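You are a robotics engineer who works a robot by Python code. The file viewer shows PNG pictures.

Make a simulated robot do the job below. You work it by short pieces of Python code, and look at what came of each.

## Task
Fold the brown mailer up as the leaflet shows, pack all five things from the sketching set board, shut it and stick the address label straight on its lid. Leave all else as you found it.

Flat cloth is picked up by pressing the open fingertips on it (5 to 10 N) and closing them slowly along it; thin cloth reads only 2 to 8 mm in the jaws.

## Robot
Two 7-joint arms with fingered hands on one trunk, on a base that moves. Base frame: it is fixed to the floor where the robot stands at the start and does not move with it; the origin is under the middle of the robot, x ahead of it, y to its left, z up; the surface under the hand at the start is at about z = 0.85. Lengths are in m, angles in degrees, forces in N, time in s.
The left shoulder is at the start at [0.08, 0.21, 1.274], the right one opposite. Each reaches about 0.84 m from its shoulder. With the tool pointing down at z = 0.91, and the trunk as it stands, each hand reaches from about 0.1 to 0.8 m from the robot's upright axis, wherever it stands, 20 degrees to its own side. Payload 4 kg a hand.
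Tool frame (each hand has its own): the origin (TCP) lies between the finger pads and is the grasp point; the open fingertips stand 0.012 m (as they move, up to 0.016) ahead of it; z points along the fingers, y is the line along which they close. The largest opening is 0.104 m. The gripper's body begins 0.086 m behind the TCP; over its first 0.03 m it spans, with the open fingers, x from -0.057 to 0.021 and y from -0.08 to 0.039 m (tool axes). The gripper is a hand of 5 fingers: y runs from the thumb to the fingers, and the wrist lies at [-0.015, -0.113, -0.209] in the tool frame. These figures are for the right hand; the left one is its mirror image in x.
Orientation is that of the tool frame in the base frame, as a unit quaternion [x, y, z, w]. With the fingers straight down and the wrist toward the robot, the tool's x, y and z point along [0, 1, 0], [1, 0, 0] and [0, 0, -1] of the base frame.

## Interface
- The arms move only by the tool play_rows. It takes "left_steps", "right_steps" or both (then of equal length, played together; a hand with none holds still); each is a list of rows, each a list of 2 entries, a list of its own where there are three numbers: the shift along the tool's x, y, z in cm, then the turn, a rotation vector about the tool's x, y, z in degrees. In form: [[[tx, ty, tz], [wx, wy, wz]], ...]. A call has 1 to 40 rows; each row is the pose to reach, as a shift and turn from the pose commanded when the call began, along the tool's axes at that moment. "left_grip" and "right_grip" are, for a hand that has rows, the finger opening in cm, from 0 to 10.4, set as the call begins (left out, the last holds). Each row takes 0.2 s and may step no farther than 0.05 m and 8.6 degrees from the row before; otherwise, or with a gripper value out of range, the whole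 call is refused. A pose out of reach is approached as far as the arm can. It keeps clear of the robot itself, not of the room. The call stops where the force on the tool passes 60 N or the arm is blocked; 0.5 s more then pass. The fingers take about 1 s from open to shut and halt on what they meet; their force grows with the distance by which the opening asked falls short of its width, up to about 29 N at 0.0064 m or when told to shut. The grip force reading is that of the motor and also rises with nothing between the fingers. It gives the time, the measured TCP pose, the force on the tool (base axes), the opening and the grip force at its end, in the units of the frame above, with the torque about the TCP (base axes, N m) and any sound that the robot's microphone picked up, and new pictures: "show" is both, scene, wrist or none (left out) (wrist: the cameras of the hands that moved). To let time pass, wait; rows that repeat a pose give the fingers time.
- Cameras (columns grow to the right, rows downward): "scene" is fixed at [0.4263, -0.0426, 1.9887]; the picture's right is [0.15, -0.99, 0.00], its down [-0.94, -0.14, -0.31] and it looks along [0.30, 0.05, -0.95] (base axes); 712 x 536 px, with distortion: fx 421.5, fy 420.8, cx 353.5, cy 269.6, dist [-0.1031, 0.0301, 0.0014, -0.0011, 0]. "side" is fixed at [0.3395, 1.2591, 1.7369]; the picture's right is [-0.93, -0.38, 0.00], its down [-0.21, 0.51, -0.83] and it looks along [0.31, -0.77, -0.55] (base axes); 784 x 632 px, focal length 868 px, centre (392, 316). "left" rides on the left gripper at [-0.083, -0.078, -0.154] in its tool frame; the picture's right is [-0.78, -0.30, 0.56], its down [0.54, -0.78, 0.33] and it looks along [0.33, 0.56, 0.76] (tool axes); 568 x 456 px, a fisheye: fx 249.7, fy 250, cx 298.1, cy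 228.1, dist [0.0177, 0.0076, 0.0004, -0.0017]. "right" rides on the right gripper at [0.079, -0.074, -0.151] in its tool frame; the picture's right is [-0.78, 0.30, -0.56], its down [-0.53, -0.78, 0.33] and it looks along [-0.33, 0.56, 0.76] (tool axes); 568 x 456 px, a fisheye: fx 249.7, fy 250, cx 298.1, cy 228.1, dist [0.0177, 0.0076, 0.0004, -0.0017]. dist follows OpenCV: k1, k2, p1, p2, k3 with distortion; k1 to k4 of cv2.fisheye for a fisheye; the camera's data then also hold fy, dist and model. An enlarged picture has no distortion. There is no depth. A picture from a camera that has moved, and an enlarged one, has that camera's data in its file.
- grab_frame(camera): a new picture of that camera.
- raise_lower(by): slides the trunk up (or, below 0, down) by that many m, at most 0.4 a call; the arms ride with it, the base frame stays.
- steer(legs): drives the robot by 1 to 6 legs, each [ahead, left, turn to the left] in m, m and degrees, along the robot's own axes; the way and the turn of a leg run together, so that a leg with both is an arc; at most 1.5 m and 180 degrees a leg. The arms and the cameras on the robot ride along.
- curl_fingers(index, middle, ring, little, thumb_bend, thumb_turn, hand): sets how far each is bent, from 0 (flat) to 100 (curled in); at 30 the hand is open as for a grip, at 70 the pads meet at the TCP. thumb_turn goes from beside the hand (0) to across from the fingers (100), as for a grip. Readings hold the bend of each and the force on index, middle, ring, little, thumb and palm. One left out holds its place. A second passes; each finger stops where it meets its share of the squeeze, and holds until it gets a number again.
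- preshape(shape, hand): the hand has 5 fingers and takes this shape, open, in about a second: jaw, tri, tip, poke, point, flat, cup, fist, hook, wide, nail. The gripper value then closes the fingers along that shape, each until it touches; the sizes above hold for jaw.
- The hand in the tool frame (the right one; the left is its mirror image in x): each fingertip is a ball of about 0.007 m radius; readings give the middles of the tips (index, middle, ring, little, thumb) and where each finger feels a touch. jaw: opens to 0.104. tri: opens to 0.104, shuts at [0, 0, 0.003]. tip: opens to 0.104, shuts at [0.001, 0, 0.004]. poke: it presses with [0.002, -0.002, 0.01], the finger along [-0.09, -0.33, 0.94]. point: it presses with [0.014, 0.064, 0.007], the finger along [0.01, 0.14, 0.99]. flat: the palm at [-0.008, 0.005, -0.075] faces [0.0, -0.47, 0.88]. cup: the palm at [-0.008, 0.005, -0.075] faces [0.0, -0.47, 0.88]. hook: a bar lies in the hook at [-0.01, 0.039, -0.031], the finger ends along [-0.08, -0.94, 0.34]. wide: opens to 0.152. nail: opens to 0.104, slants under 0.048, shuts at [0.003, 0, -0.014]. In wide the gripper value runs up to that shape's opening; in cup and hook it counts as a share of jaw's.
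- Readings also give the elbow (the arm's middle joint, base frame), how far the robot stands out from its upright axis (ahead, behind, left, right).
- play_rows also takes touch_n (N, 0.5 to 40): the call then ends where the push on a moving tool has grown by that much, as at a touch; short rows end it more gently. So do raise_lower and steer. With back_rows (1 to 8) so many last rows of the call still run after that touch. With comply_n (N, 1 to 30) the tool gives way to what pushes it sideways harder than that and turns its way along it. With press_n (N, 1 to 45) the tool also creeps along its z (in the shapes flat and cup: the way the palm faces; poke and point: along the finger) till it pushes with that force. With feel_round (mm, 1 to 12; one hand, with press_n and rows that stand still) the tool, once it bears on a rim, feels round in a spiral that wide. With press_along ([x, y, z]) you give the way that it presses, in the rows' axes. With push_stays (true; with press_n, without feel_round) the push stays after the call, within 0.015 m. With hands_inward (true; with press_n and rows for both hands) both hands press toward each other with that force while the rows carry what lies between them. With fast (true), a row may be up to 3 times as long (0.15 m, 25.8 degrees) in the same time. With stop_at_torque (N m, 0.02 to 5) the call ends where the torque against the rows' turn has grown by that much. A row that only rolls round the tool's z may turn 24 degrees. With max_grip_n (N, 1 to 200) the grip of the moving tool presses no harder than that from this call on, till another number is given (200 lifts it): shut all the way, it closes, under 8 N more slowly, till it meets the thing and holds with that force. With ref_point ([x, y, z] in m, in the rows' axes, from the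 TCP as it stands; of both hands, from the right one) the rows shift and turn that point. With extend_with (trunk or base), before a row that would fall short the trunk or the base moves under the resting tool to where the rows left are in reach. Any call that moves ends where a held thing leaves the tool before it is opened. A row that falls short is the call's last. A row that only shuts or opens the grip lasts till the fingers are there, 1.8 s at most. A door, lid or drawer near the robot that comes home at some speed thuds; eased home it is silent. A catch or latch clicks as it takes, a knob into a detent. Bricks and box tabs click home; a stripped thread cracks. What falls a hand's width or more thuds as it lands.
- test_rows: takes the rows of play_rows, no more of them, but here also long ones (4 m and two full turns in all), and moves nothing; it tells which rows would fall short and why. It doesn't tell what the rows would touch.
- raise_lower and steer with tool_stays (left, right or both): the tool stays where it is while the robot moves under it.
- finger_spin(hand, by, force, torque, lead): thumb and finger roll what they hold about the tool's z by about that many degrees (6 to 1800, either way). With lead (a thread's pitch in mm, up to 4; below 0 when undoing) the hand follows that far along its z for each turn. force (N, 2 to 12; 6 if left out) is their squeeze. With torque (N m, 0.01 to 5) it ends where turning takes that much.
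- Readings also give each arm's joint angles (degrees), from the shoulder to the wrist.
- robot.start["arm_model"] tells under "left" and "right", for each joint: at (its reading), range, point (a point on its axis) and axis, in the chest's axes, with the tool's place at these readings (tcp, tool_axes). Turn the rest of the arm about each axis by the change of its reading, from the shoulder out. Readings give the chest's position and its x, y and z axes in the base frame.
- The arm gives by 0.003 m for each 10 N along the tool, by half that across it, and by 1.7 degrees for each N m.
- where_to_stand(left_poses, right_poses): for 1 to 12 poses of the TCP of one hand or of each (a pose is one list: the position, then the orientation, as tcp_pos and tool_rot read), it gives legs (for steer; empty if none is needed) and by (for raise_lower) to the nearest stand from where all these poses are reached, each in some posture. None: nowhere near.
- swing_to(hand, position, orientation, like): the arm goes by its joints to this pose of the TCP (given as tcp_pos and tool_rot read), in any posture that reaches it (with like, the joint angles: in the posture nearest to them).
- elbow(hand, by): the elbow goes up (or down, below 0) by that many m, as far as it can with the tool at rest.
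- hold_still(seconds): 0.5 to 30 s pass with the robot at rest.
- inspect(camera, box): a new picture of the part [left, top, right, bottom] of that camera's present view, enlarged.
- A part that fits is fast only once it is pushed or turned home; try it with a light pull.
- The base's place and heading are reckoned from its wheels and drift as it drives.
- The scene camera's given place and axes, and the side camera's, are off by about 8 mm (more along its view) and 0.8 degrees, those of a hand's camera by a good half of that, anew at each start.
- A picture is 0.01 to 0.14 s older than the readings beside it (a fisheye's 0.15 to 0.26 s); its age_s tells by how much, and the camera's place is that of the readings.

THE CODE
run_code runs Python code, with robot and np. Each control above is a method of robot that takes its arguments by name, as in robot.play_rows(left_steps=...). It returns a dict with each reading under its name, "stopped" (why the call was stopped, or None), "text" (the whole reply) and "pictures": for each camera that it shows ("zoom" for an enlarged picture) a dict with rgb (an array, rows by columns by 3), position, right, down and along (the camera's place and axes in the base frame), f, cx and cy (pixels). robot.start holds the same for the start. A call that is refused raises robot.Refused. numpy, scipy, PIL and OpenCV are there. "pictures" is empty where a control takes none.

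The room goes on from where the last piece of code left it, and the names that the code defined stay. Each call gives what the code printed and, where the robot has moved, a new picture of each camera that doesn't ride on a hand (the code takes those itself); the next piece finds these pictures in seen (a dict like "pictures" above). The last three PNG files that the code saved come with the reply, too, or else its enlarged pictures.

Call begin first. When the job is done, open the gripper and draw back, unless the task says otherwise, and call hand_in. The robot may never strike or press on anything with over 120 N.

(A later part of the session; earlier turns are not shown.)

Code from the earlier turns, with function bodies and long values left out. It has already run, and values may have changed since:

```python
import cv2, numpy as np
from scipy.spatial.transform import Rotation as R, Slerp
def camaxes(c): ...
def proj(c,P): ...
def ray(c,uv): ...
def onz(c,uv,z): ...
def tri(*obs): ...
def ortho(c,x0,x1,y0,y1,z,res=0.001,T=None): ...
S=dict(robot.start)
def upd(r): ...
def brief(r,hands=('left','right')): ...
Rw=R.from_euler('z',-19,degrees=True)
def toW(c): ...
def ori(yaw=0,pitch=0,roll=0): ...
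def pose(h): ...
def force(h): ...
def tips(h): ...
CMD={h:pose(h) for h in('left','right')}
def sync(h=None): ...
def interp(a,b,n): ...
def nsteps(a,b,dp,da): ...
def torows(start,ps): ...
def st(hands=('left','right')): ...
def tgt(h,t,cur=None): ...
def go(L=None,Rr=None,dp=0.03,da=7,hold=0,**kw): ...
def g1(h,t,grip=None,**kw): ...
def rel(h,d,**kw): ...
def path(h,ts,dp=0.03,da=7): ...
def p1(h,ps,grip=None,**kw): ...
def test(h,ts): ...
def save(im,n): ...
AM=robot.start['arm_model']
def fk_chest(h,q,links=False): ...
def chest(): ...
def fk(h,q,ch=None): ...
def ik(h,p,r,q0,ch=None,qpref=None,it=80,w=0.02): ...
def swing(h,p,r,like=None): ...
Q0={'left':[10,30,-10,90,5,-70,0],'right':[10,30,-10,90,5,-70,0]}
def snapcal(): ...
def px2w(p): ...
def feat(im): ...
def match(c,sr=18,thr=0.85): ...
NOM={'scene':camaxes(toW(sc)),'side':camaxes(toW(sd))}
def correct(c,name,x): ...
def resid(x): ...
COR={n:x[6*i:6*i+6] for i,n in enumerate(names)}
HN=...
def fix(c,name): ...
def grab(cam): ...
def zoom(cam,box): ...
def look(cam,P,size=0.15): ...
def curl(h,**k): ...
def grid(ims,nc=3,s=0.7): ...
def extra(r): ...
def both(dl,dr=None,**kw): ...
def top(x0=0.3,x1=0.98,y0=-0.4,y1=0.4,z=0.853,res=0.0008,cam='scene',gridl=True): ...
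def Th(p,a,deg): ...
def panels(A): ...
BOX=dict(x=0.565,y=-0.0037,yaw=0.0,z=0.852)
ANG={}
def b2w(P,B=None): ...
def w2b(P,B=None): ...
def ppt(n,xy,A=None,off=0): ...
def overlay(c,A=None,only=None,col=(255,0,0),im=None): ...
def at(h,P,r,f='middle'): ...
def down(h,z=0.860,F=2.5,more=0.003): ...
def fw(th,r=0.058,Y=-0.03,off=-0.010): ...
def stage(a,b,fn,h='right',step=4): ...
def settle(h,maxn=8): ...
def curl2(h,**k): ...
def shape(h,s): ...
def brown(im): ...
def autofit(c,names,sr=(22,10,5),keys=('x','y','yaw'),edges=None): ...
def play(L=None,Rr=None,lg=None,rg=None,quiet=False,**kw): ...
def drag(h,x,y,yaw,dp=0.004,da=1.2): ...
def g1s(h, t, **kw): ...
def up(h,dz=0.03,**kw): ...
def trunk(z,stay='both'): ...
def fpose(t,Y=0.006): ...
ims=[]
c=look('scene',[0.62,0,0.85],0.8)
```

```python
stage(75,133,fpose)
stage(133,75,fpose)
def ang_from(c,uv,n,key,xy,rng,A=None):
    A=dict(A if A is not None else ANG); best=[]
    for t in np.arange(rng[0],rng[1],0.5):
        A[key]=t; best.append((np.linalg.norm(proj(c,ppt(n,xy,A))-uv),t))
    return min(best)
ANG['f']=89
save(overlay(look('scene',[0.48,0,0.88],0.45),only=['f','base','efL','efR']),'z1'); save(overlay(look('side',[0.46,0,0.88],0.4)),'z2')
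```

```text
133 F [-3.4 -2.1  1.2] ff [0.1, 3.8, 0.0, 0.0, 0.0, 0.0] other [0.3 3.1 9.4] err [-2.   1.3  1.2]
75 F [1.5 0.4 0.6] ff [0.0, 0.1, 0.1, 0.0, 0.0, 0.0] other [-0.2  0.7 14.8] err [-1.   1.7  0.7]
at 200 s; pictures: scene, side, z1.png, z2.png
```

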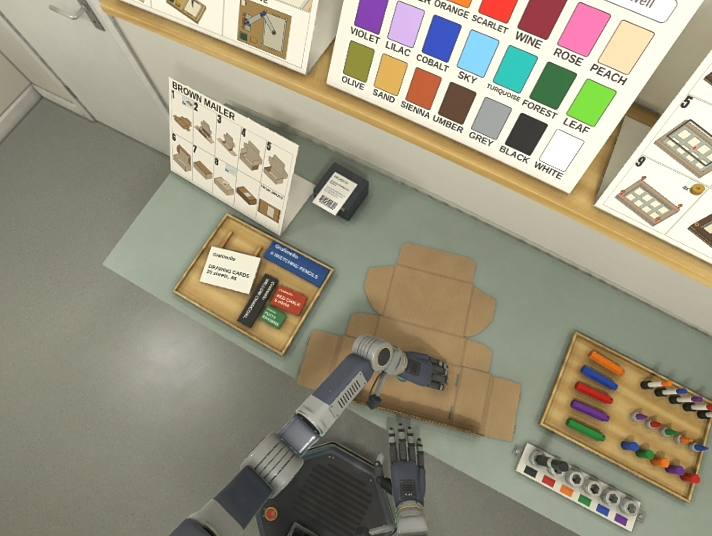

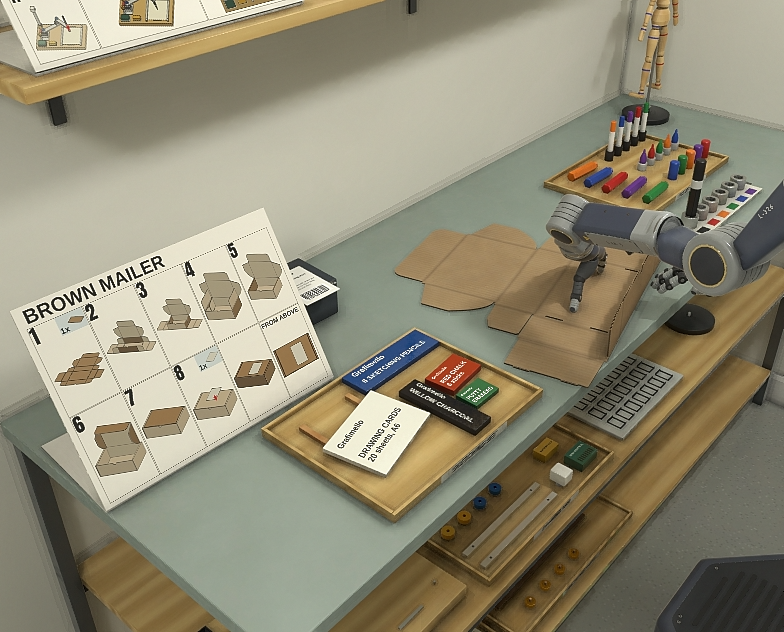

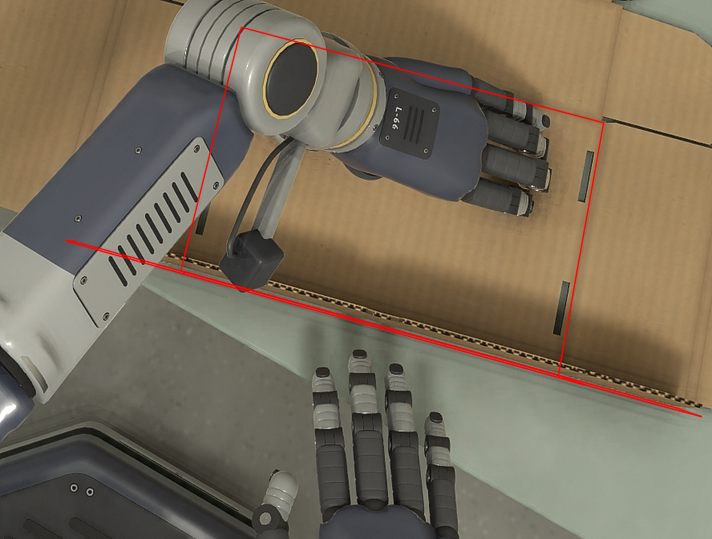

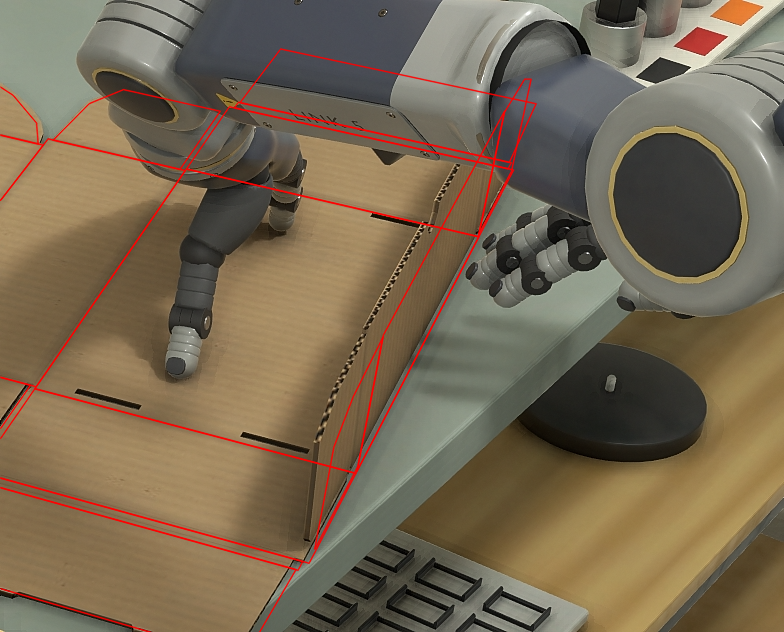

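```python
g1('right',at('right',[0.38,-0.16,1.0],ori(25,0)),quiet=True)
up('left',0.12)
shape('right','jaw'); shape('left','jaw')
ANG['f']=92
def strad(B,z,X=-0.085):
    return (b2w([X,0.11,z],B),ori(B['yaw']-12,0)),(b2w([X,-0.11,z],B),ori(B['yaw']+12,0))
L,Rr=strad(BOX,0.12)
go(L=L,Rr=Rr,lg=6,rg=6,hold=2)
L,Rr=strad(BOX,0.035)
go(L=L,Rr=Rr,dp=0.015)
print(w2b(tips('left')),w2b(tips('right')))
```

```text
right [30.0, 30.0, 30.0, 32.0, 30.0, 97.0] [[0.0062, 0.0583, 0.0029], [-0.0109, 0.059, 0.0039], [-0.0282, 0.0598, 0.0004], [-0.0432, 0.0576, -0.0191], [-0.0007, -0.0594, 0.0013]]
left [31.0, 30.0, 30.0, 30.0, 35.0, 97.0] [[-0.006, 0.0591, 0.0026], [0.0109, 0.0588, 0.0035], [0.0279, 0.0599, -0.0006], [0.0437, 0.0567, -0.0189], [0.0003, -0.0589, 0.0012]]
  left p [0.4217 0.0803 0.9701] ypr [ 1.9  0.1 -0.1] err [-1.6  0.5 -1.9] F [-0.4  0.1  0.3] w 0.0591 ff [0.0, 0.0, 0.0, 0.0, 0.0, 0.2] j [-18.4, -0.7, -9.0, 109.6, -17.8, -76.2, 28.7]
  right p [ 0.4761 -0.1321  0.9727] ypr [25.6  0.1 -0.4] err [0.5 1.8 0.7] F [ 0.4  0.4 -0.2] w 0.0597 ff [0.0, 0.1, 0.1, 0.1, 0.0, 0.0] j [-57.1, 15.1, 62.9, 101.7, 6.4, -77.2, -34.4]
  left p [0.4219 0.0794 0.8857] ypr [ 1.8 -0.1 -0.1] err [-1.4 -0.4 -1.3] F [ 0.3 -0.1  0.5] w 0.0591 ff [0.0, 0.0, 0.1, 0.0, 0.1, 0.0] j [-18.0, -4.7, -8.9, 96.6, -20.2, -59.9, 33.7]
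  right p [ 0.4746 -0.1325  0.8874] ypr [25.7 -0.1 -0.4] err [-1.1  1.4  0.4] F [-0.6 -0.1  0.5] w 0.0597 ff [0.0, 0.0, 0.1, 0.0, 0.0, 0.0] j [-59.9, 7.2, 62.5, 89.2, 12.6, -60.3, -33.3]
[[-0.0515  0.0966  0.0298]
 [-0.0486  0.1125  0.0303]
 [-0.044   0.1288  0.0339]
 [-0.0384  0.1443  0.047 ]
 [-0.1228  0.1175  0.0311]] [[-0.0505 -0.0956  0.0316]
 [-0.0473 -0.1113  0.0315]
 [-0.0428 -0.1273  0.0356]
 [-0.0421 -0.1407  0.0466]
 [-0.1231 -0.1162  0.032 ]]
at 214 s; pictures: scene, side
```

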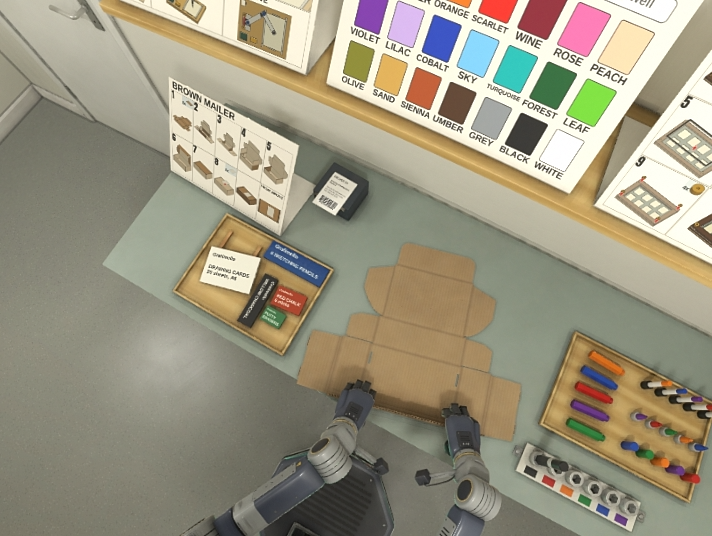

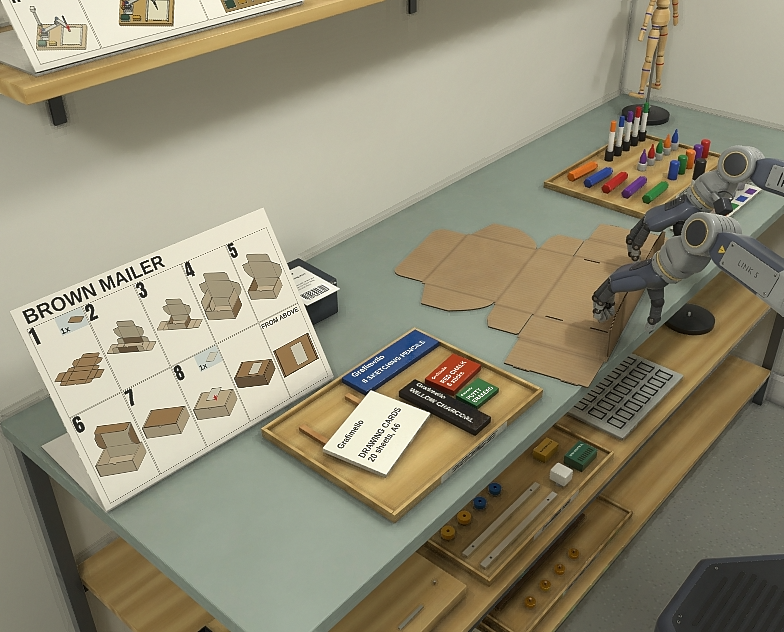

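```python
L,Rr=strad(BOX,0.035,-0.079)
go(L=L,Rr=Rr,lg=1.2,rg=1.2,hold=6,quiet=True)
B=dict(BOX); B.update(x=0.467,y=0.0,yaw=0.0)
L,Rr=strad(B,0.035,-0.079)
go(L=L,Rr=Rr,dp=0.006,hold=2)
go(L=L,Rr=Rr,lg=6,rg=6,hold=4,quiet=True)
BOX.update(B)
both([0,0,0.11],dp=0.02)
c=look('scene',[0.58,0,0.85],0.8); autofit(c,['t','dL','dR','iR','ebR','ebL','iL'],sr=(30,12,5))
save(overlay(c),'z1')
```

```text
left p [0.3863 0.1113 0.8856] ypr [-11.9  -0.2  -0.1] err [-1.7  1.3 -1.4] F [-0.7 -0.4  0.6] w 0.0122 ff [0.1, 0.1, 0.1, 0.1, 0.1, 0.0] j [-16.0, -14.3, -0.9, 104.0, -4.0, -53.0, 6.4]
  right p [ 0.3874 -0.1088  0.8885] ypr [11.8  0.  -0.2] err [-0.6  1.2  1.5] F [-0.1  0.5  0.1] w 0.0118 ff [0.4, 0.1, 0.0, 0.0, 0.1, 0.0] j [-67.4, -18.8, 36.4, 103.9, -4.0, -54.2, 25.1]
  left p [0.385  0.11   0.9954] ypr [-12.1  -0.3  -0.1] err [-3.   0.  -1.6] F [ 0.2 -0.3 -0.3] w 0.0589 ff [0.0, 0.0, 0.1, 0.1, 0.0, 0.1] j [-15.8, -8.1, -1.3, 121.3, -3.3, -76.4, 4.9]
  right p [ 0.3858 -0.109   0.9989] ypr [11.8  0.2 -0.2] err [-2.2  1.   1.9] F [ 0.2  0.5 -0.3] w 0.06 ff [0.0, 0.0, 0.0, 0.0, 0.0, 0.0] j [-67.3, -10.9, 43.9, 121.2, -1.2, -77.0, 14.1]
fit {'x': 0.4676, 'y': 0.0001, 'yaw': 2.6454, 'z': 0.852} n 214 / 220 med 0.6912944292084873
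at 223 s; pictures: scene, side, z1.png
```

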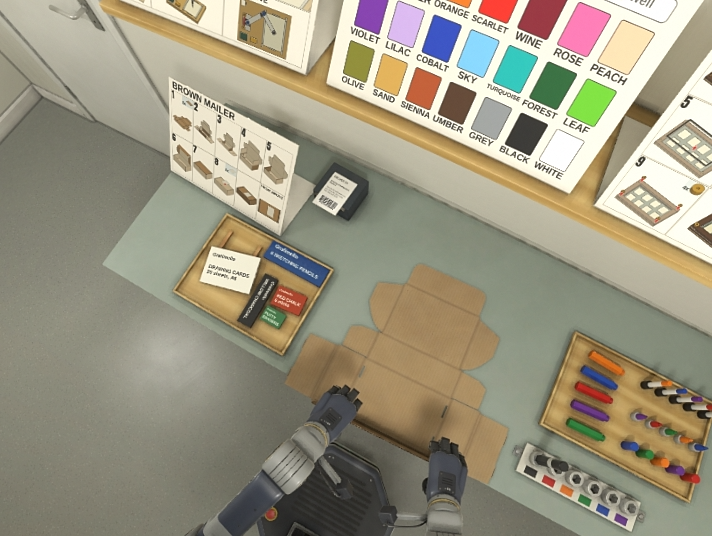

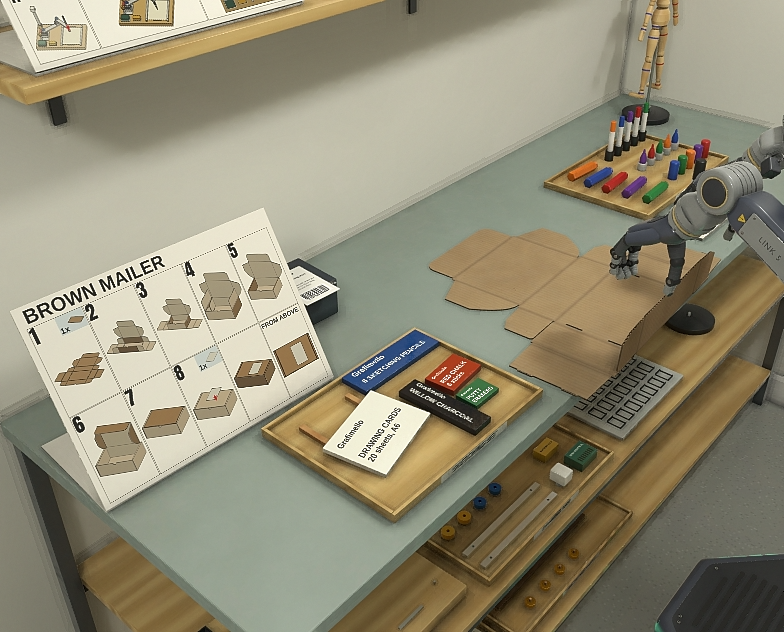

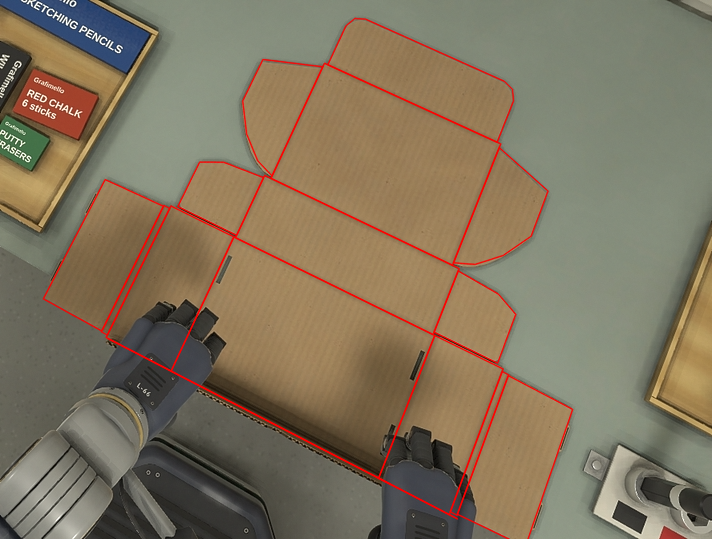

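```python
ANG['f']=90
def stance(x,y,hd,z): return (np.array([x,y,z]),R.from_euler('z',hd,degrees=True).as_matrix())
def chk(h,poses,ch,q0=None):
    q=np.array(q0 if q0 is not None else Q0[h],float); out=[]
    for p,r in poses:
        q,e1,e2,pts=ik(h,p,r,q,ch,it=50); rng=np.array(AM[h]['range'])
        out.append((np.round(e1*1000),np.round(min((q-rng[:,0]).min(),(rng[:,1]-q).min())),np.round(q),np.round(pts[3],2)))
    return out
hk=np.array([-0.01,0.038,-0.009])
def atv(P,r,v): return (np.array(P,float)-r.apply(v),r)
RP=[atv([0.872,0.03,0.858],ori(10,0),hk),atv([0.76,0.03,1.06],ori(10,15),hk),atv([0.53,0.02,1.14],ori(20,35),hk),atv([0.34,0.02,1.03],ori(45,20),hk)]
LP=[atv([0.47,0.08,0.86],ori(-88,12),np.array([0.011,0.102,-0.017]))]
for sx,sy,hd,z in[(0.07,0.0,15,1.28),(0.07,0.05,10,1.25),(0.05,0.08,20,1.28),(0.08,0.1,10,1.28)]:
    ch=stance(sx,sy,hd,z); print(sx,sy,hd,z)
    for o in chk('right',RP,ch)+chk('left',LP,ch): print('   ',*o)
```

```text
0.07 0.0 15 1.28
    1.0 1.0 [ -4.  67. -10.   3.  -0. -33.  16.] [ 0.45 -0.1   1.14]
    0.0 41.0 [ -2.  38. -12.  86.  -8. -74.  19.] [ 0.36 -0.14  1.03]
    0.0 8.0 [ -8.  -1. -24. 139. -27. -70.  18.] [ 0.18 -0.2   0.98]
    21.0 1.0 [-45. -54. -14. 146. -38. -44.  33.] [ 0.08 -0.41  1.12]
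    0.0 25.0 [ 28.  25. -41.  67.  65. -90. -95.] [0.17 0.31 1.  ]
0.07 0.05 10 1.25
    0.0 10.0 [ -4.  65. -10.  12.   4. -40.   9.] [ 0.44 -0.09  1.11]
    0.0 38.0 [ -0.  42. -13.  87.  -3. -77.  13.] [ 0.37 -0.11  1.01]
    0.0 4.0 [ -2.   6. -20. 143. -11. -78.   8.] [ 0.2  -0.15  0.95]
    72.0 1.0 [-21. -65.  -2. 146.  19. -33. -25.] [-0.06 -0.29  1.14]
    0.0 23.0 [ 29.  19. -39.  79.  61. -92. -86.] [0.17 0.33 0.96]
0.05 0.08 20 1.28
    0.0 20.0 [ 12.  57.  -6.  22.   5. -41.   1.] [ 0.43 -0.06  1.1 ]
    0.0 41.0 [ 13.  34.  -8.  92.   0. -74.   5.] [ 0.35 -0.08  1.02]
    7.0 1.0 [ 16. -12.  -8. 146.   9. -64.  -8.] [ 0.11 -0.1   0.99]
    16.0 1.0 [ 57. -61.  16. 146.  71. -90. -91.] [-0.02  0.08  1.15]
    0.0 35.0 [  5.  30. -37.  60.  67. -80. -88.] [0.17 0.37 1.01]
0.08 0.1 10 1.28
    0.0 18.0 [  2.  58. -10.  20.   7. -41.   2.] [ 0.43 -0.06  1.1 ]
    0.0 41.0 [  6.  35. -12.  92.   1. -74.   7.] [ 0.35 -0.09  1.02]
    4.0 1.0 [ 10. -12. -12. 146.   8. -64.  -8.] [ 0.11 -0.1   0.99]
    17.0 1.0 [ 48. -62.  15. 146.  70. -89. -91.] [-0.02  0.08  1.15]
    0.0 30.0 [ 16.  14. -31.  77.  56. -85. -86.] [0.17 0.36 0.99]
at 223 s; pictures: none, as the robot has not moved
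```

```python
Rw0=R.from_euler('z',-19,degrees=True); tW=np.zeros(3)
def toW(c,fixed=False):
    c=dict(c); Q=Rw0 if fixed else Rw
    c['position']=Q.inv().apply(np.array(c['position'],float)-(0 if fixed else tW))
    for k in('right','down','along'): c[k]=Q.inv().apply(np.array(c[k],float))
    return c
def fix(c,name):
    c=toW(c,name in NOM); B=NOM[name] if name in NOM else pose(name)[1].apply(HN[name]); x=COR[name]
    Rc=R.from_rotvec(x[3:6]@B); c['position']=c['position']+x[:3]@B
    for k in('right','down','along'): c[k]=Rc.apply(c[k])
    return c
def pose(h): return Rw.inv().apply(np.array(S[h+'_tcp_pos'],float)-tW), Rw.inv()*R.from_quat(S[h+'_tool_rot'])
def chest():
    A=np.array(S['chest axes'],float)
    return Rw.inv().apply(np.array(S['chest position'],float)-tW), (Rw.inv()*R.from_matrix(A.T)).as_matrix()
def swing(h,p,r,like=None):
    a=dict(hand=h,position=[float(x) for x in Rw.apply(np.array(p,float))+tW],orientation=[float(x) for x in (Rw*r).as_quat()])
    if like is not None: a['like']=[float(x) for x in like]
    rr=upd(robot.swing_to(**a)); extra(rr); CMD[h]=(np.array(p,float),r)
    if rr['stopped'] or np.linalg.norm(pose(h)[0]-CMD[h][0])>0.006: print('swing',rr['stopped'],pose(h)[0]-CMD[h][0]); sync(h)
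    st((h,)); return rr
def sw(h,t,q0=None):
    p,r=tgt(h,t); q,e1,e2,pts=ik(h,p,r,q0 or Q0[h]); print('ik',np.round(q),round(e1,4),'elbow',pts[3]); return swing(h,p,r,q)
def where():
    cp,cm=chest(); return cp[0],cp[1],np.degrees(np.arctan2(cm[1,0],cm[0,0])),cp[2]
def drive(x,y,hd,**kw):
    x0,y0,h0,_=where(); d=R.from_euler('z',-h0,degrees=True).apply([x-x0,y-y0,0]); legs=[]
    if np.linalg.norm(d)>0.004: legs.append([float(d[0]),float(d[1]),0])
    if abs(hd-h0)>0.7: legs.append([0,0,float(hd-h0)])
    r=upd(robot.steer(legs=legs,**kw)); extra(r); sync(); print('at',np.round(where(),3))
def rereg(Bh,Bs):
    # the same thing seen at Bh by a hand camera and at Bs by the scene camera: move my frame so that they agree
    global Rw,tW
    D=R.from_euler('z',Bh['yaw']-Bs['yaw'],degrees=True); t=np.array([Bh['x'],Bh['y'],0])-D.apply([Bs['x'],Bs['y'],0])
    old={h:(Rw.apply(CMD[h][0])+tW,Rw*CMD[h][1]) for h in CMD}
    tW=tW+Rw.apply(t); Rw=Rw*D
    for h in CMD: CMD[h]=(Rw.inv().apply(old[h][0]-tW),Rw.inv()*old[h][1])
print(np.round(where(),3), fk('left',S['left_joint angles'])[0],pose('left')[0])
sw('right',([0.45,-0.2,1.05],ori(10,0)))
g1('left',([0.45,0.22,1.05],ori(-20,0)))
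drive(0.06,0.08,15)
trunk(1.28)
st()
```

```text
[ 0.002 -0.001 -0.134  1.362] [0.3833 0.1091 0.9961] [0.385  0.11   0.9954]
ik [ 18.  11. -14. 116.  11. -90. -10.] 0.0 elbow [ 0.112  -0.227   1.0645]
  right p [ 0.4493 -0.1997  1.0501] ypr [ 9.9 -0.1  0.1] err [-0.7  0.3  0.1] F [-0.7 -0.4  0.1] w 0.06 ff [0.0, 0.1, 0.0, 0.0, 0.0, 0.0] j [14.0, 10.0, -9.6, 116.9, 10.1, -90.5, -10.6]
  left p [0.4496 0.22   1.0484] ypr [-20.1  -0.1  -0.2] err [-0.4 -0.  -1.6] F [ 0.5 -0.6  0.5] w 0.0589 ff [0.1, 0.0, 0.0, 0.0, 0.0, 0.0] j [0.6, 12.3, 14.8, 114.2, 17.8, -94.8, -29.2]
at [ 0.059  0.081 14.974  1.363]
chest [0.0829, 0.057, 1.2834]
  left p [0.432  0.4102 1.0478] ypr [-4.8 -0.2 -0. ] err [0. 0. 0.] F [0.5 0.1 0.5] w 0.0589 ff [0.0, 0.1, 0.0, 0.0, 0.1, 0.0] j [1.5, 26.3, 14.1, 118.5, 15.6, -112.3, -25.7]
  right p [0.5429 0.0051 1.0514] ypr [25.  -0.2  0. ] err [0. 0. 0.] F [-0.   0.4 -0.6] w 0.06 ff [0.0, 0.0, 0.0, 0.0, 0.0, 0.1] j [13.1, 24.8, -9.0, 121.0, 12.7, -108.6, -5.6]
at 232 s; pictures: scene, side
```

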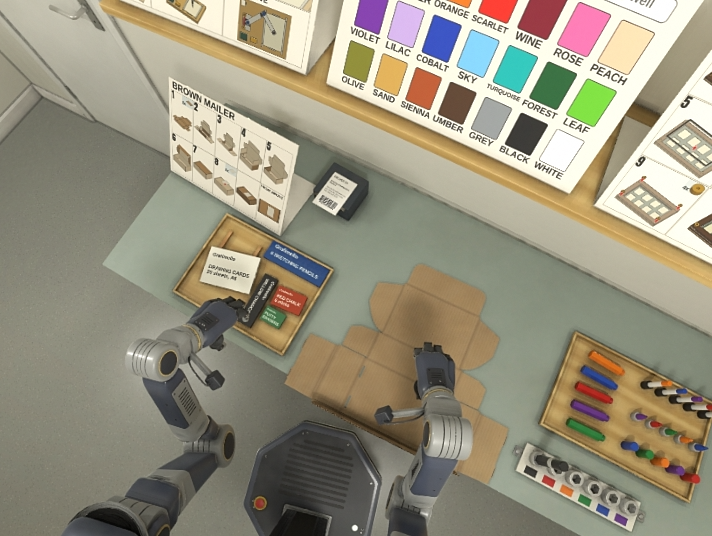

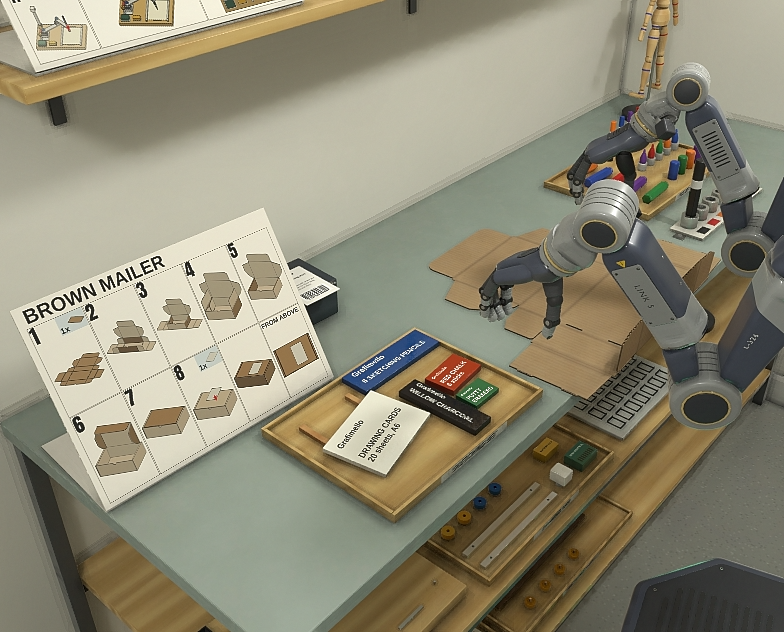

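```python
Bs=dict(BOX)
g1('left',([0.52,0.30,1.0],ori(-50,0)),quiet=True)
shape('right','hook')
g1('right',([0.62,-0.12,1.0],ori(0,0)),quiet=True)
upd(robot.hold_still(seconds=0.5))
res=[]
for h in('left','right'):
    c=grab(h); BOX.update(Bs); autofit(c,['t','dL','dR','ebL','iL'] if h=='right' else ['t','dR','iR','ebR','ebL','dL'],sr=(8,4,3)); res.append(dict(BOX)); save(overlay(c),h)
BOX.update(Bs)
save(look('left',tips('right')[1]+[0,0,0.02],0.16),'z1')
```

```text
right [59.0, 53.0, 58.0, 67.0, 75.0, 13.0] [[0.0078, 0.0331, -0.0172], [-0.0103, 0.0366, -0.0107], [-0.0281, 0.032, -0.0156], [-0.046, 0.0213, -0.0311], [0.0497, 0.0487, -0.0421]]
fit {'x': 0.4685, 'y': 0.0013, 'yaw': 2.8395, 'z': 0.852} n 155 / 172 med 0.08295935810239678
fit {'x': 0.4664, 'y': 0.0012, 'yaw': 2.2513, 'z': 0.852} n 110 / 155 med 0.0275804114866269
at 239 s; pictures: scene, side, left.png, right.png, z1.png
```

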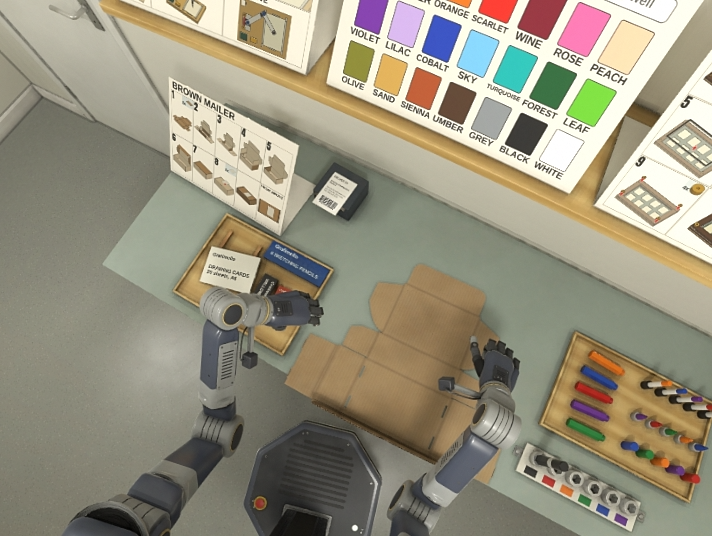

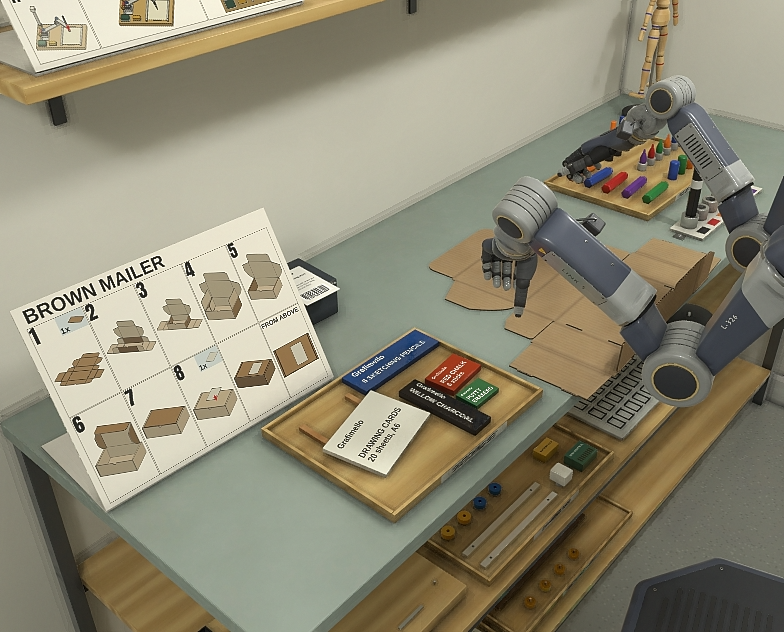

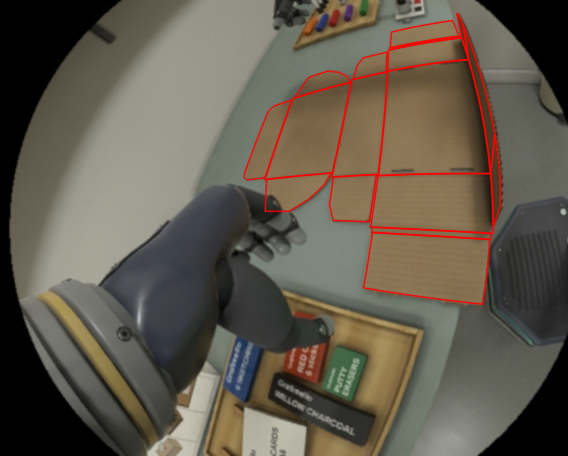

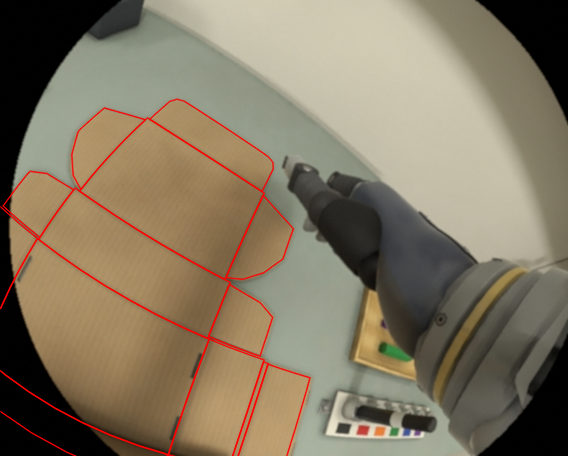

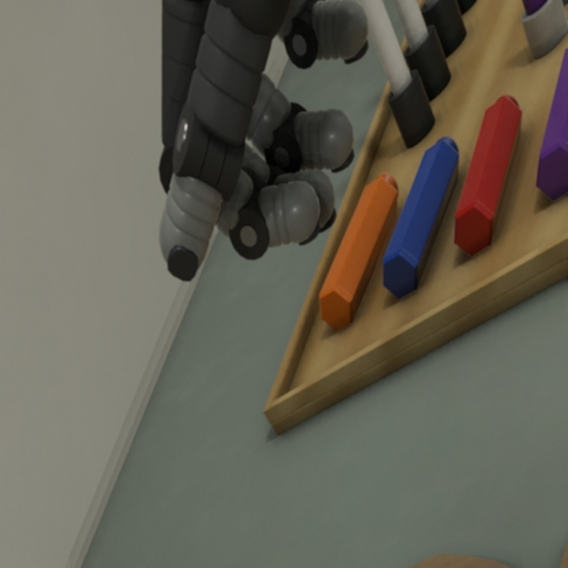

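```python
shape('left','flat')
curl2('left',index=8,middle=3,ring=7,little=10)
rL=ori(-88+BOX['yaw'],8)
g1('left',at('left',b2w([0.005,0.07,0.11]),rL),quiet=True)
print(w2b(tips('left')))
down('left',F=3,more=0.004)
rR=ori(BOX['yaw']+3,8)
g1('right',at('right',b2w([0.405,0.03,0.06]),rR))
print(w2b(tips('right')))
```

```text
left [0.0, 1.0, 0.0, 0.0, 70.0, 0.0] [[-0.0104, 0.0955, -0.0251], [0.0109, 0.1029, -0.0151], [0.0333, 0.0978, -0.0242], [0.0548, 0.0763, -0.0356], [-0.0391, 0.0562, -0.0475]]
left [9.0, 3.0, 7.0, 10.0, 74.0, 6.0] [[-0.0107, 0.0888, -0.0164], [0.0109, 0.1014, -0.0147], [0.0311, 0.0897, -0.0164], [0.0527, 0.0691, -0.0295], [-0.0391, 0.0562, -0.0475]]
[[-0.0152  0.0823  0.1122]
 [ 0.0069  0.0705  0.1121]
 [ 0.0266  0.083   0.1121]
 [ 0.0474  0.106   0.1222]
 [-0.0448  0.1178  0.1386]]
  >> stopped in row 5 (left hand): the force on the tool changed by as much as was asked; the commanded pose now lies on the row's line, as far along as the tool got
  left p [0.4515 0.167  0.828 ] ypr [-85.9   8.9   0.1] err [ 0.6  0.5 -0.8] F [-0.6  0.3  5.1] w 0.0393 ff [4.4, 0.0, 0.5, 0.1, 0.0, 0.1] j [-12.7, 18.2, -1.3, 73.2, 46.2, -88.5, -86.9]
[[0.4469 0.0827 0.8575]
 [0.4684 0.0686 0.8583]
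 [0.4885 0.0839 0.8588]
 [0.5086 0.1073 0.8679]
 [0.4159 0.1161 0.8835]]
  right p [0.8376 0.0552 0.8964] ypr [5.6 8.1 0.2] err [ 2.3 -0.4  0.1] F [ 0.6 -0.8 -0.2] w 0.0401 ff [0.0, 0.0, 0.0, 0.0, 0.0, 0.1] j [3.4, 51.6, -7.6, 36.3, -4.8, -43.4, 15.4]
[[ 0.402   0.0473  0.0661]
 [ 0.4073  0.0294  0.0601]
 [ 0.403   0.0114  0.0642]
 [ 0.3912 -0.0072  0.078 ]
 [ 0.4118  0.0896  0.0931]]
at 256 s; pictures: scene, side
```

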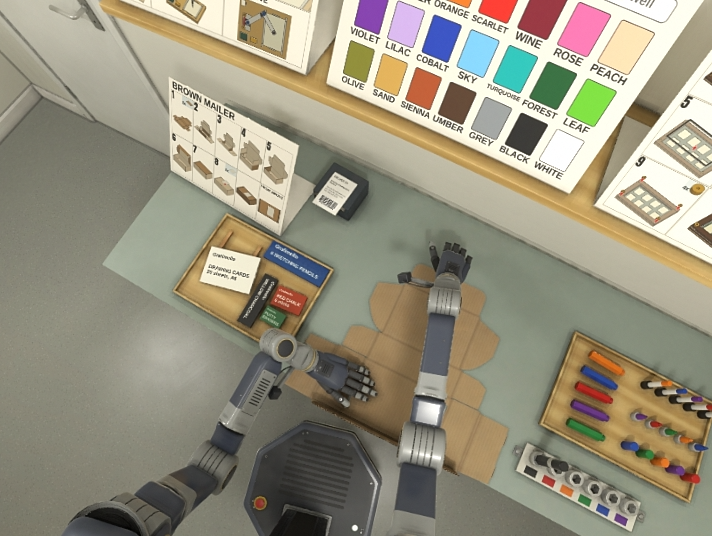

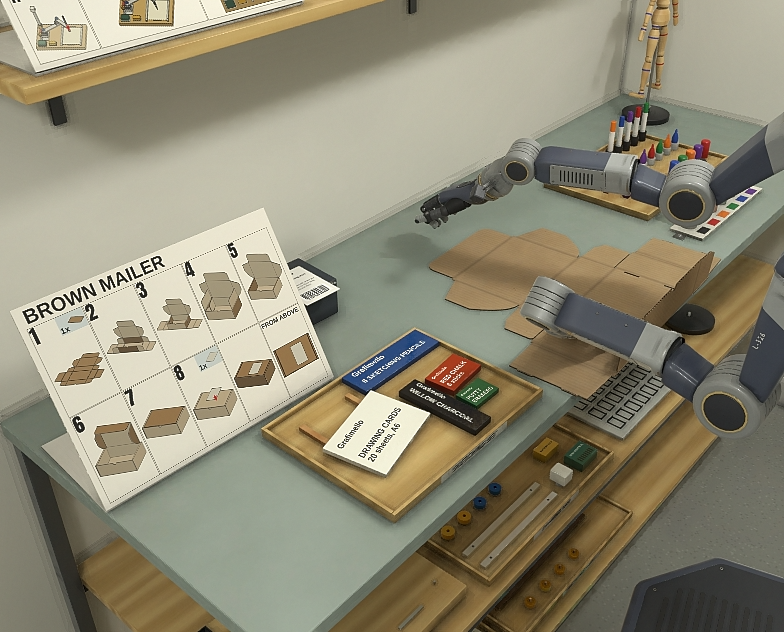

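```python
rel('left',[0,0,-0.002],dp=0.001,quiet=True)
curl2('right',index=0,ring=0,little=0)
print(w2b(tips('right')))
rel('right',[0,0,-0.04],dp=0.012,quiet=True)
rel('right',[0,0,-0.025],dp=0.0015,touch_n=1.5)
print(w2b(tips('right')))
save(look('side',tips('right')[1],0.2),'z1')
```

```text
right [0.0, 53.0, 0.0, 0.0, 75.0, 21.0] [[0.0116, 0.0966, -0.0249], [-0.0103, 0.0366, -0.0107], [-0.0333, 0.0965, -0.0238], [-0.0549, 0.0758, -0.0366], [0.0497, 0.0487, -0.0421]]
[[ 0.4637  0.054   0.0813]
 [ 0.4075  0.0293  0.0588]
 [ 0.466   0.0092  0.0801]
 [ 0.4449 -0.0136  0.0898]
 [ 0.412   0.0894  0.0918]]
  >> stopped in row 12 (right hand): the force on the tool changed by as much as was asked; the commanded pose now lies on the row's line, as far along as the tool got
  right p [0.8391 0.056  0.8423] ypr [5.6 8.1 0.2] err [0. 0. 0.] F [0.2 0.4 1.2] w 0.0485 ff [0.0, 0.9, 0.0, 0.0, 0.0, 0.1] j [2.6, 53.0, -7.9, 23.4, -7.0, -32.1, 18.6]
[[ 0.4651  0.0549  0.0285]
 [ 0.4089  0.0302  0.006 ]
 [ 0.4674  0.0101  0.0273]
 [ 0.4463 -0.0127  0.037 ]
 [ 0.4134  0.0904  0.039 ]]
at 266 s; pictures: scene, side, z1.png
```

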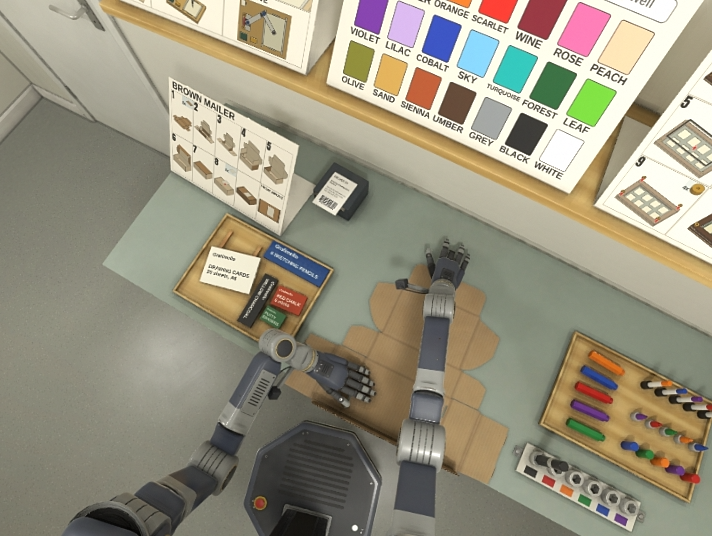

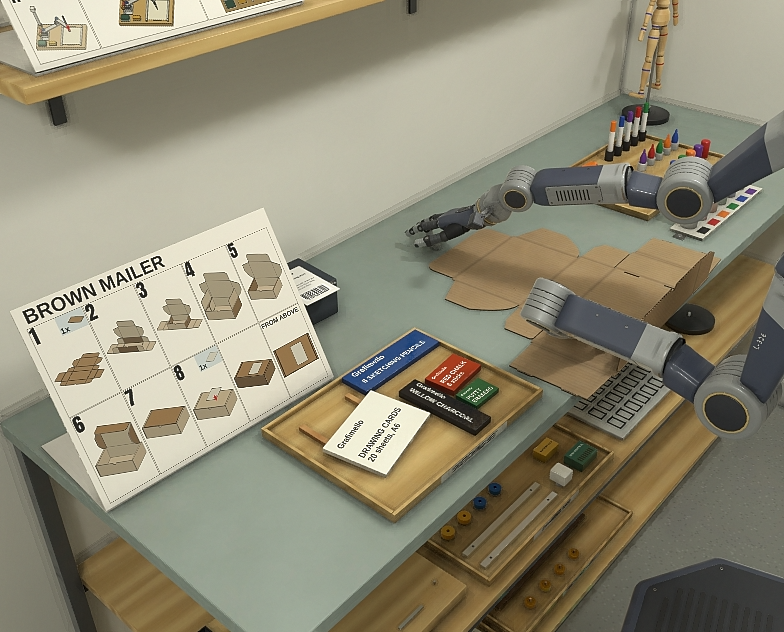

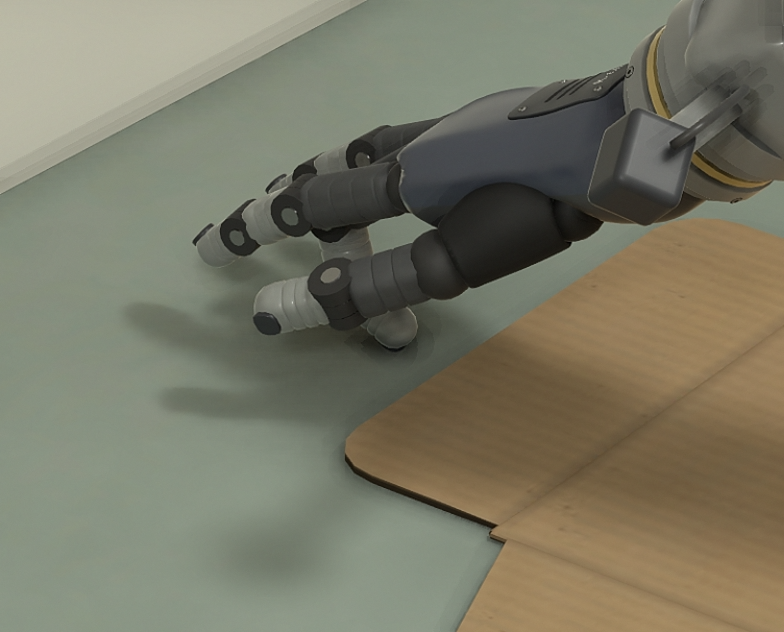

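```python
def bdir(v): return R.from_euler('z',BOX['yaw'],degrees=True).apply(np.array(v,float))
rel('right',[0,0,-0.001],dp=0.001,quiet=True)
rel('right',bdir([-0.028,0,0]),dp=0.002,touch_n=5)
print(w2b(tips('right'))[1]); st(('left',))
save(look('side',tips('right')[1],0.2),'z1')
```

```text
right p [0.8097 0.0536 0.8425] ypr [ 5.5  8.3 -0.1] err [-1.4 -1.1  1.2] F [ 2.2 -0.6  3.7] w 0.0485 ff [0.1, 4.0, 0.1, 0.0, 0.0, 0.0] j [3.0, 44.6, -8.0, 37.9, -7.4, -38.1, 18.4]
[0.3825 0.0294 0.0068]
  left p [0.4508 0.1671 0.8257] ypr [-85.8   9.2   0.3] err [-0.2  0.6 -1.1] F [-1.4  0.1  1.9] w 0.0399 ff [0.0, 0.6, 2.4, 0.0, 0.0, 0.1] j [-12.8, 17.6, -1.2, 73.3, 46.5, -88.1, -87.4]
at 270 s; pictures: scene, side, z1.png
```

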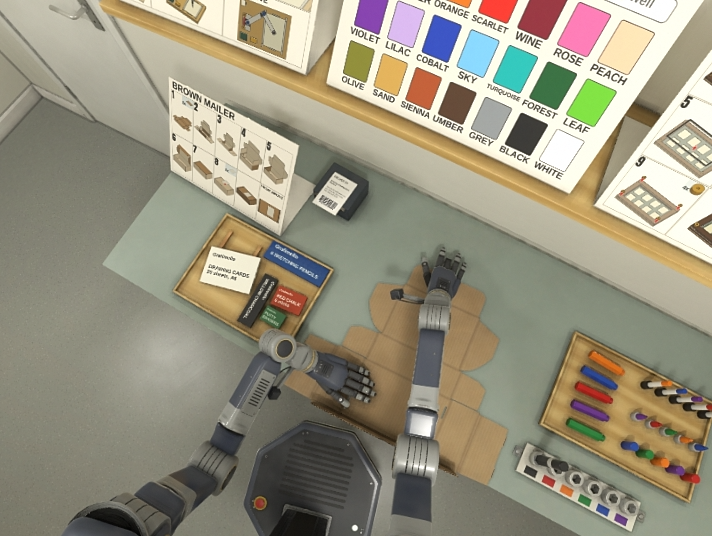

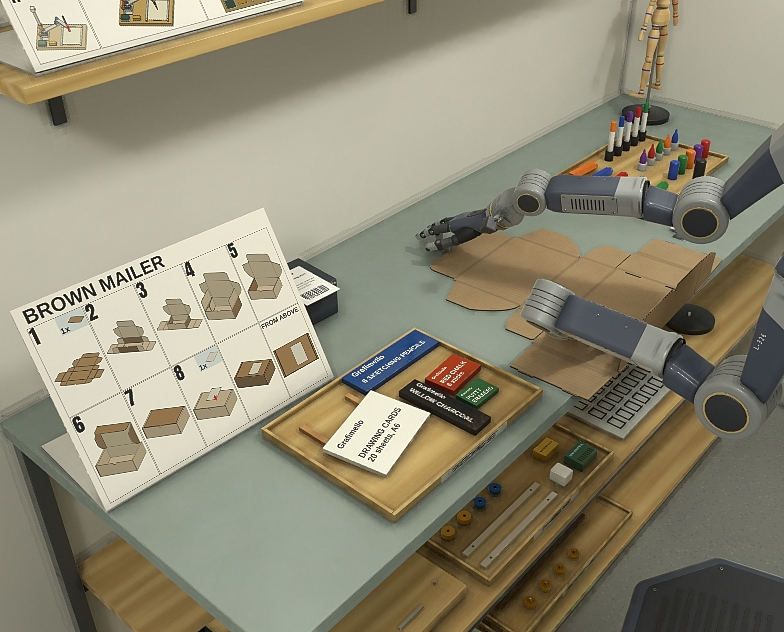

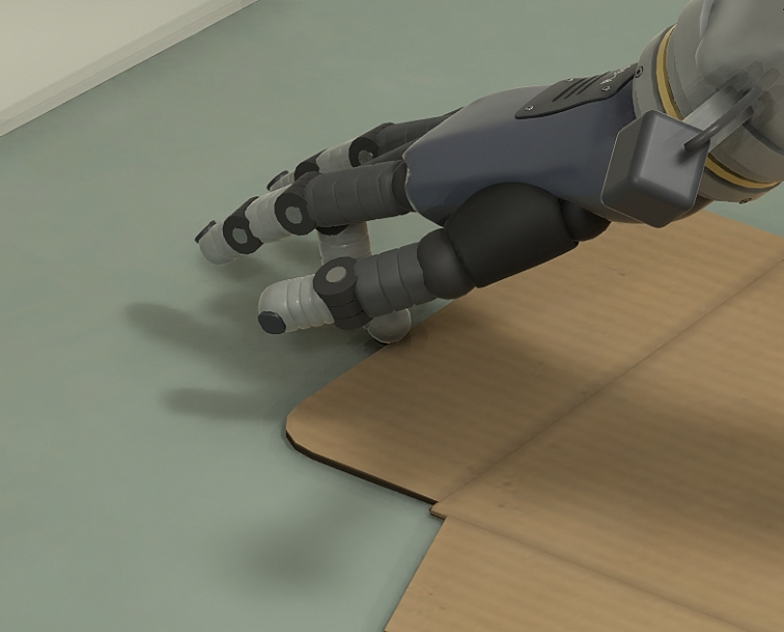

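```python
def press(h,F,n=8,stay=True):
    d=CMD[h][1].inv().apply([0,0,-1.])
    return p1(h,[CMD[h]]*n,press_n=F,press_along=[float(x) for x in d],push_stays=stay)
rel('right',bdir([0.02,0,0.006]),dp=0.006,quiet=True)
press('left',9)
print(w2b(tips('left')),S['left_bend'])
c=look('scene',[0.58,0,0.85],0.8); autofit(c,['t','dL','dR','iR','ebR','ebL'],sr=(12,5))
rR=ori(BOX['yaw']+2,-2)
g1('right',at('right',b2w([0.402,0.04,0.013]),rR),dp=0.004,da=3,quiet=True)
rel('right',[0,0,-0.012],dp=0.001,touch_n=1.2)
print(w2b(tips('right')))
save(look('side',tips('right')[1],0.2),'z1')
```

```text
left p [0.4524 0.1671 0.8219] ypr [-85.6   9.9   0.5] err [0. 0. 0.] F [ 0.1 -1.   8.8] w 0.0399 ff [0.1, 8.3, 0.1, 0.0, 0.0, 0.1] j [-12.6, 17.6, -1.0, 72.0, 47.3, -87.1, -88.7]
[[-0.0152  0.0768  0.0121]
 [ 0.0068  0.0688  0.0063]
 [ 0.0291  0.0756  0.0127]
 [ 0.0468  0.1063  0.0112]
 [-0.0467  0.1187  0.0255]] [0.0, 2.0, 0.0, 10.0, 70.0, 0.0]
fit {'x': 0.4645, 'y': -0.0007, 'yaw': 2.7307, 'z': 0.852} n 146 / 172 med 0.5326493188502481
  >> stopped in row 11 (right hand): the force on the tool changed by as much as was asked; the commanded pose now lies on the row's line, as far along as the tool got
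  right p [0.825  0.0639 0.8474] ypr [ 4.6 -1.7 -0.1] err [0. 0. 0.] F [-0.3  0.9  1.1] w 0.0485 ff [0.1, 0.7, 0.0, 0.0, 0.1, 0.0] j [0.7, 60.9, -6.6, 14.2, -4.1, -40.6, 16.8]
[[ 0.46    0.0622  0.0174]
 [ 0.4009  0.0391  0.0051]
 [ 0.4614  0.0173  0.0164]
 [ 0.4418 -0.005   0.0299]
 [ 0.4114  0.0987  0.0359]]
at 277 s; pictures: scene, side, z1.png
```

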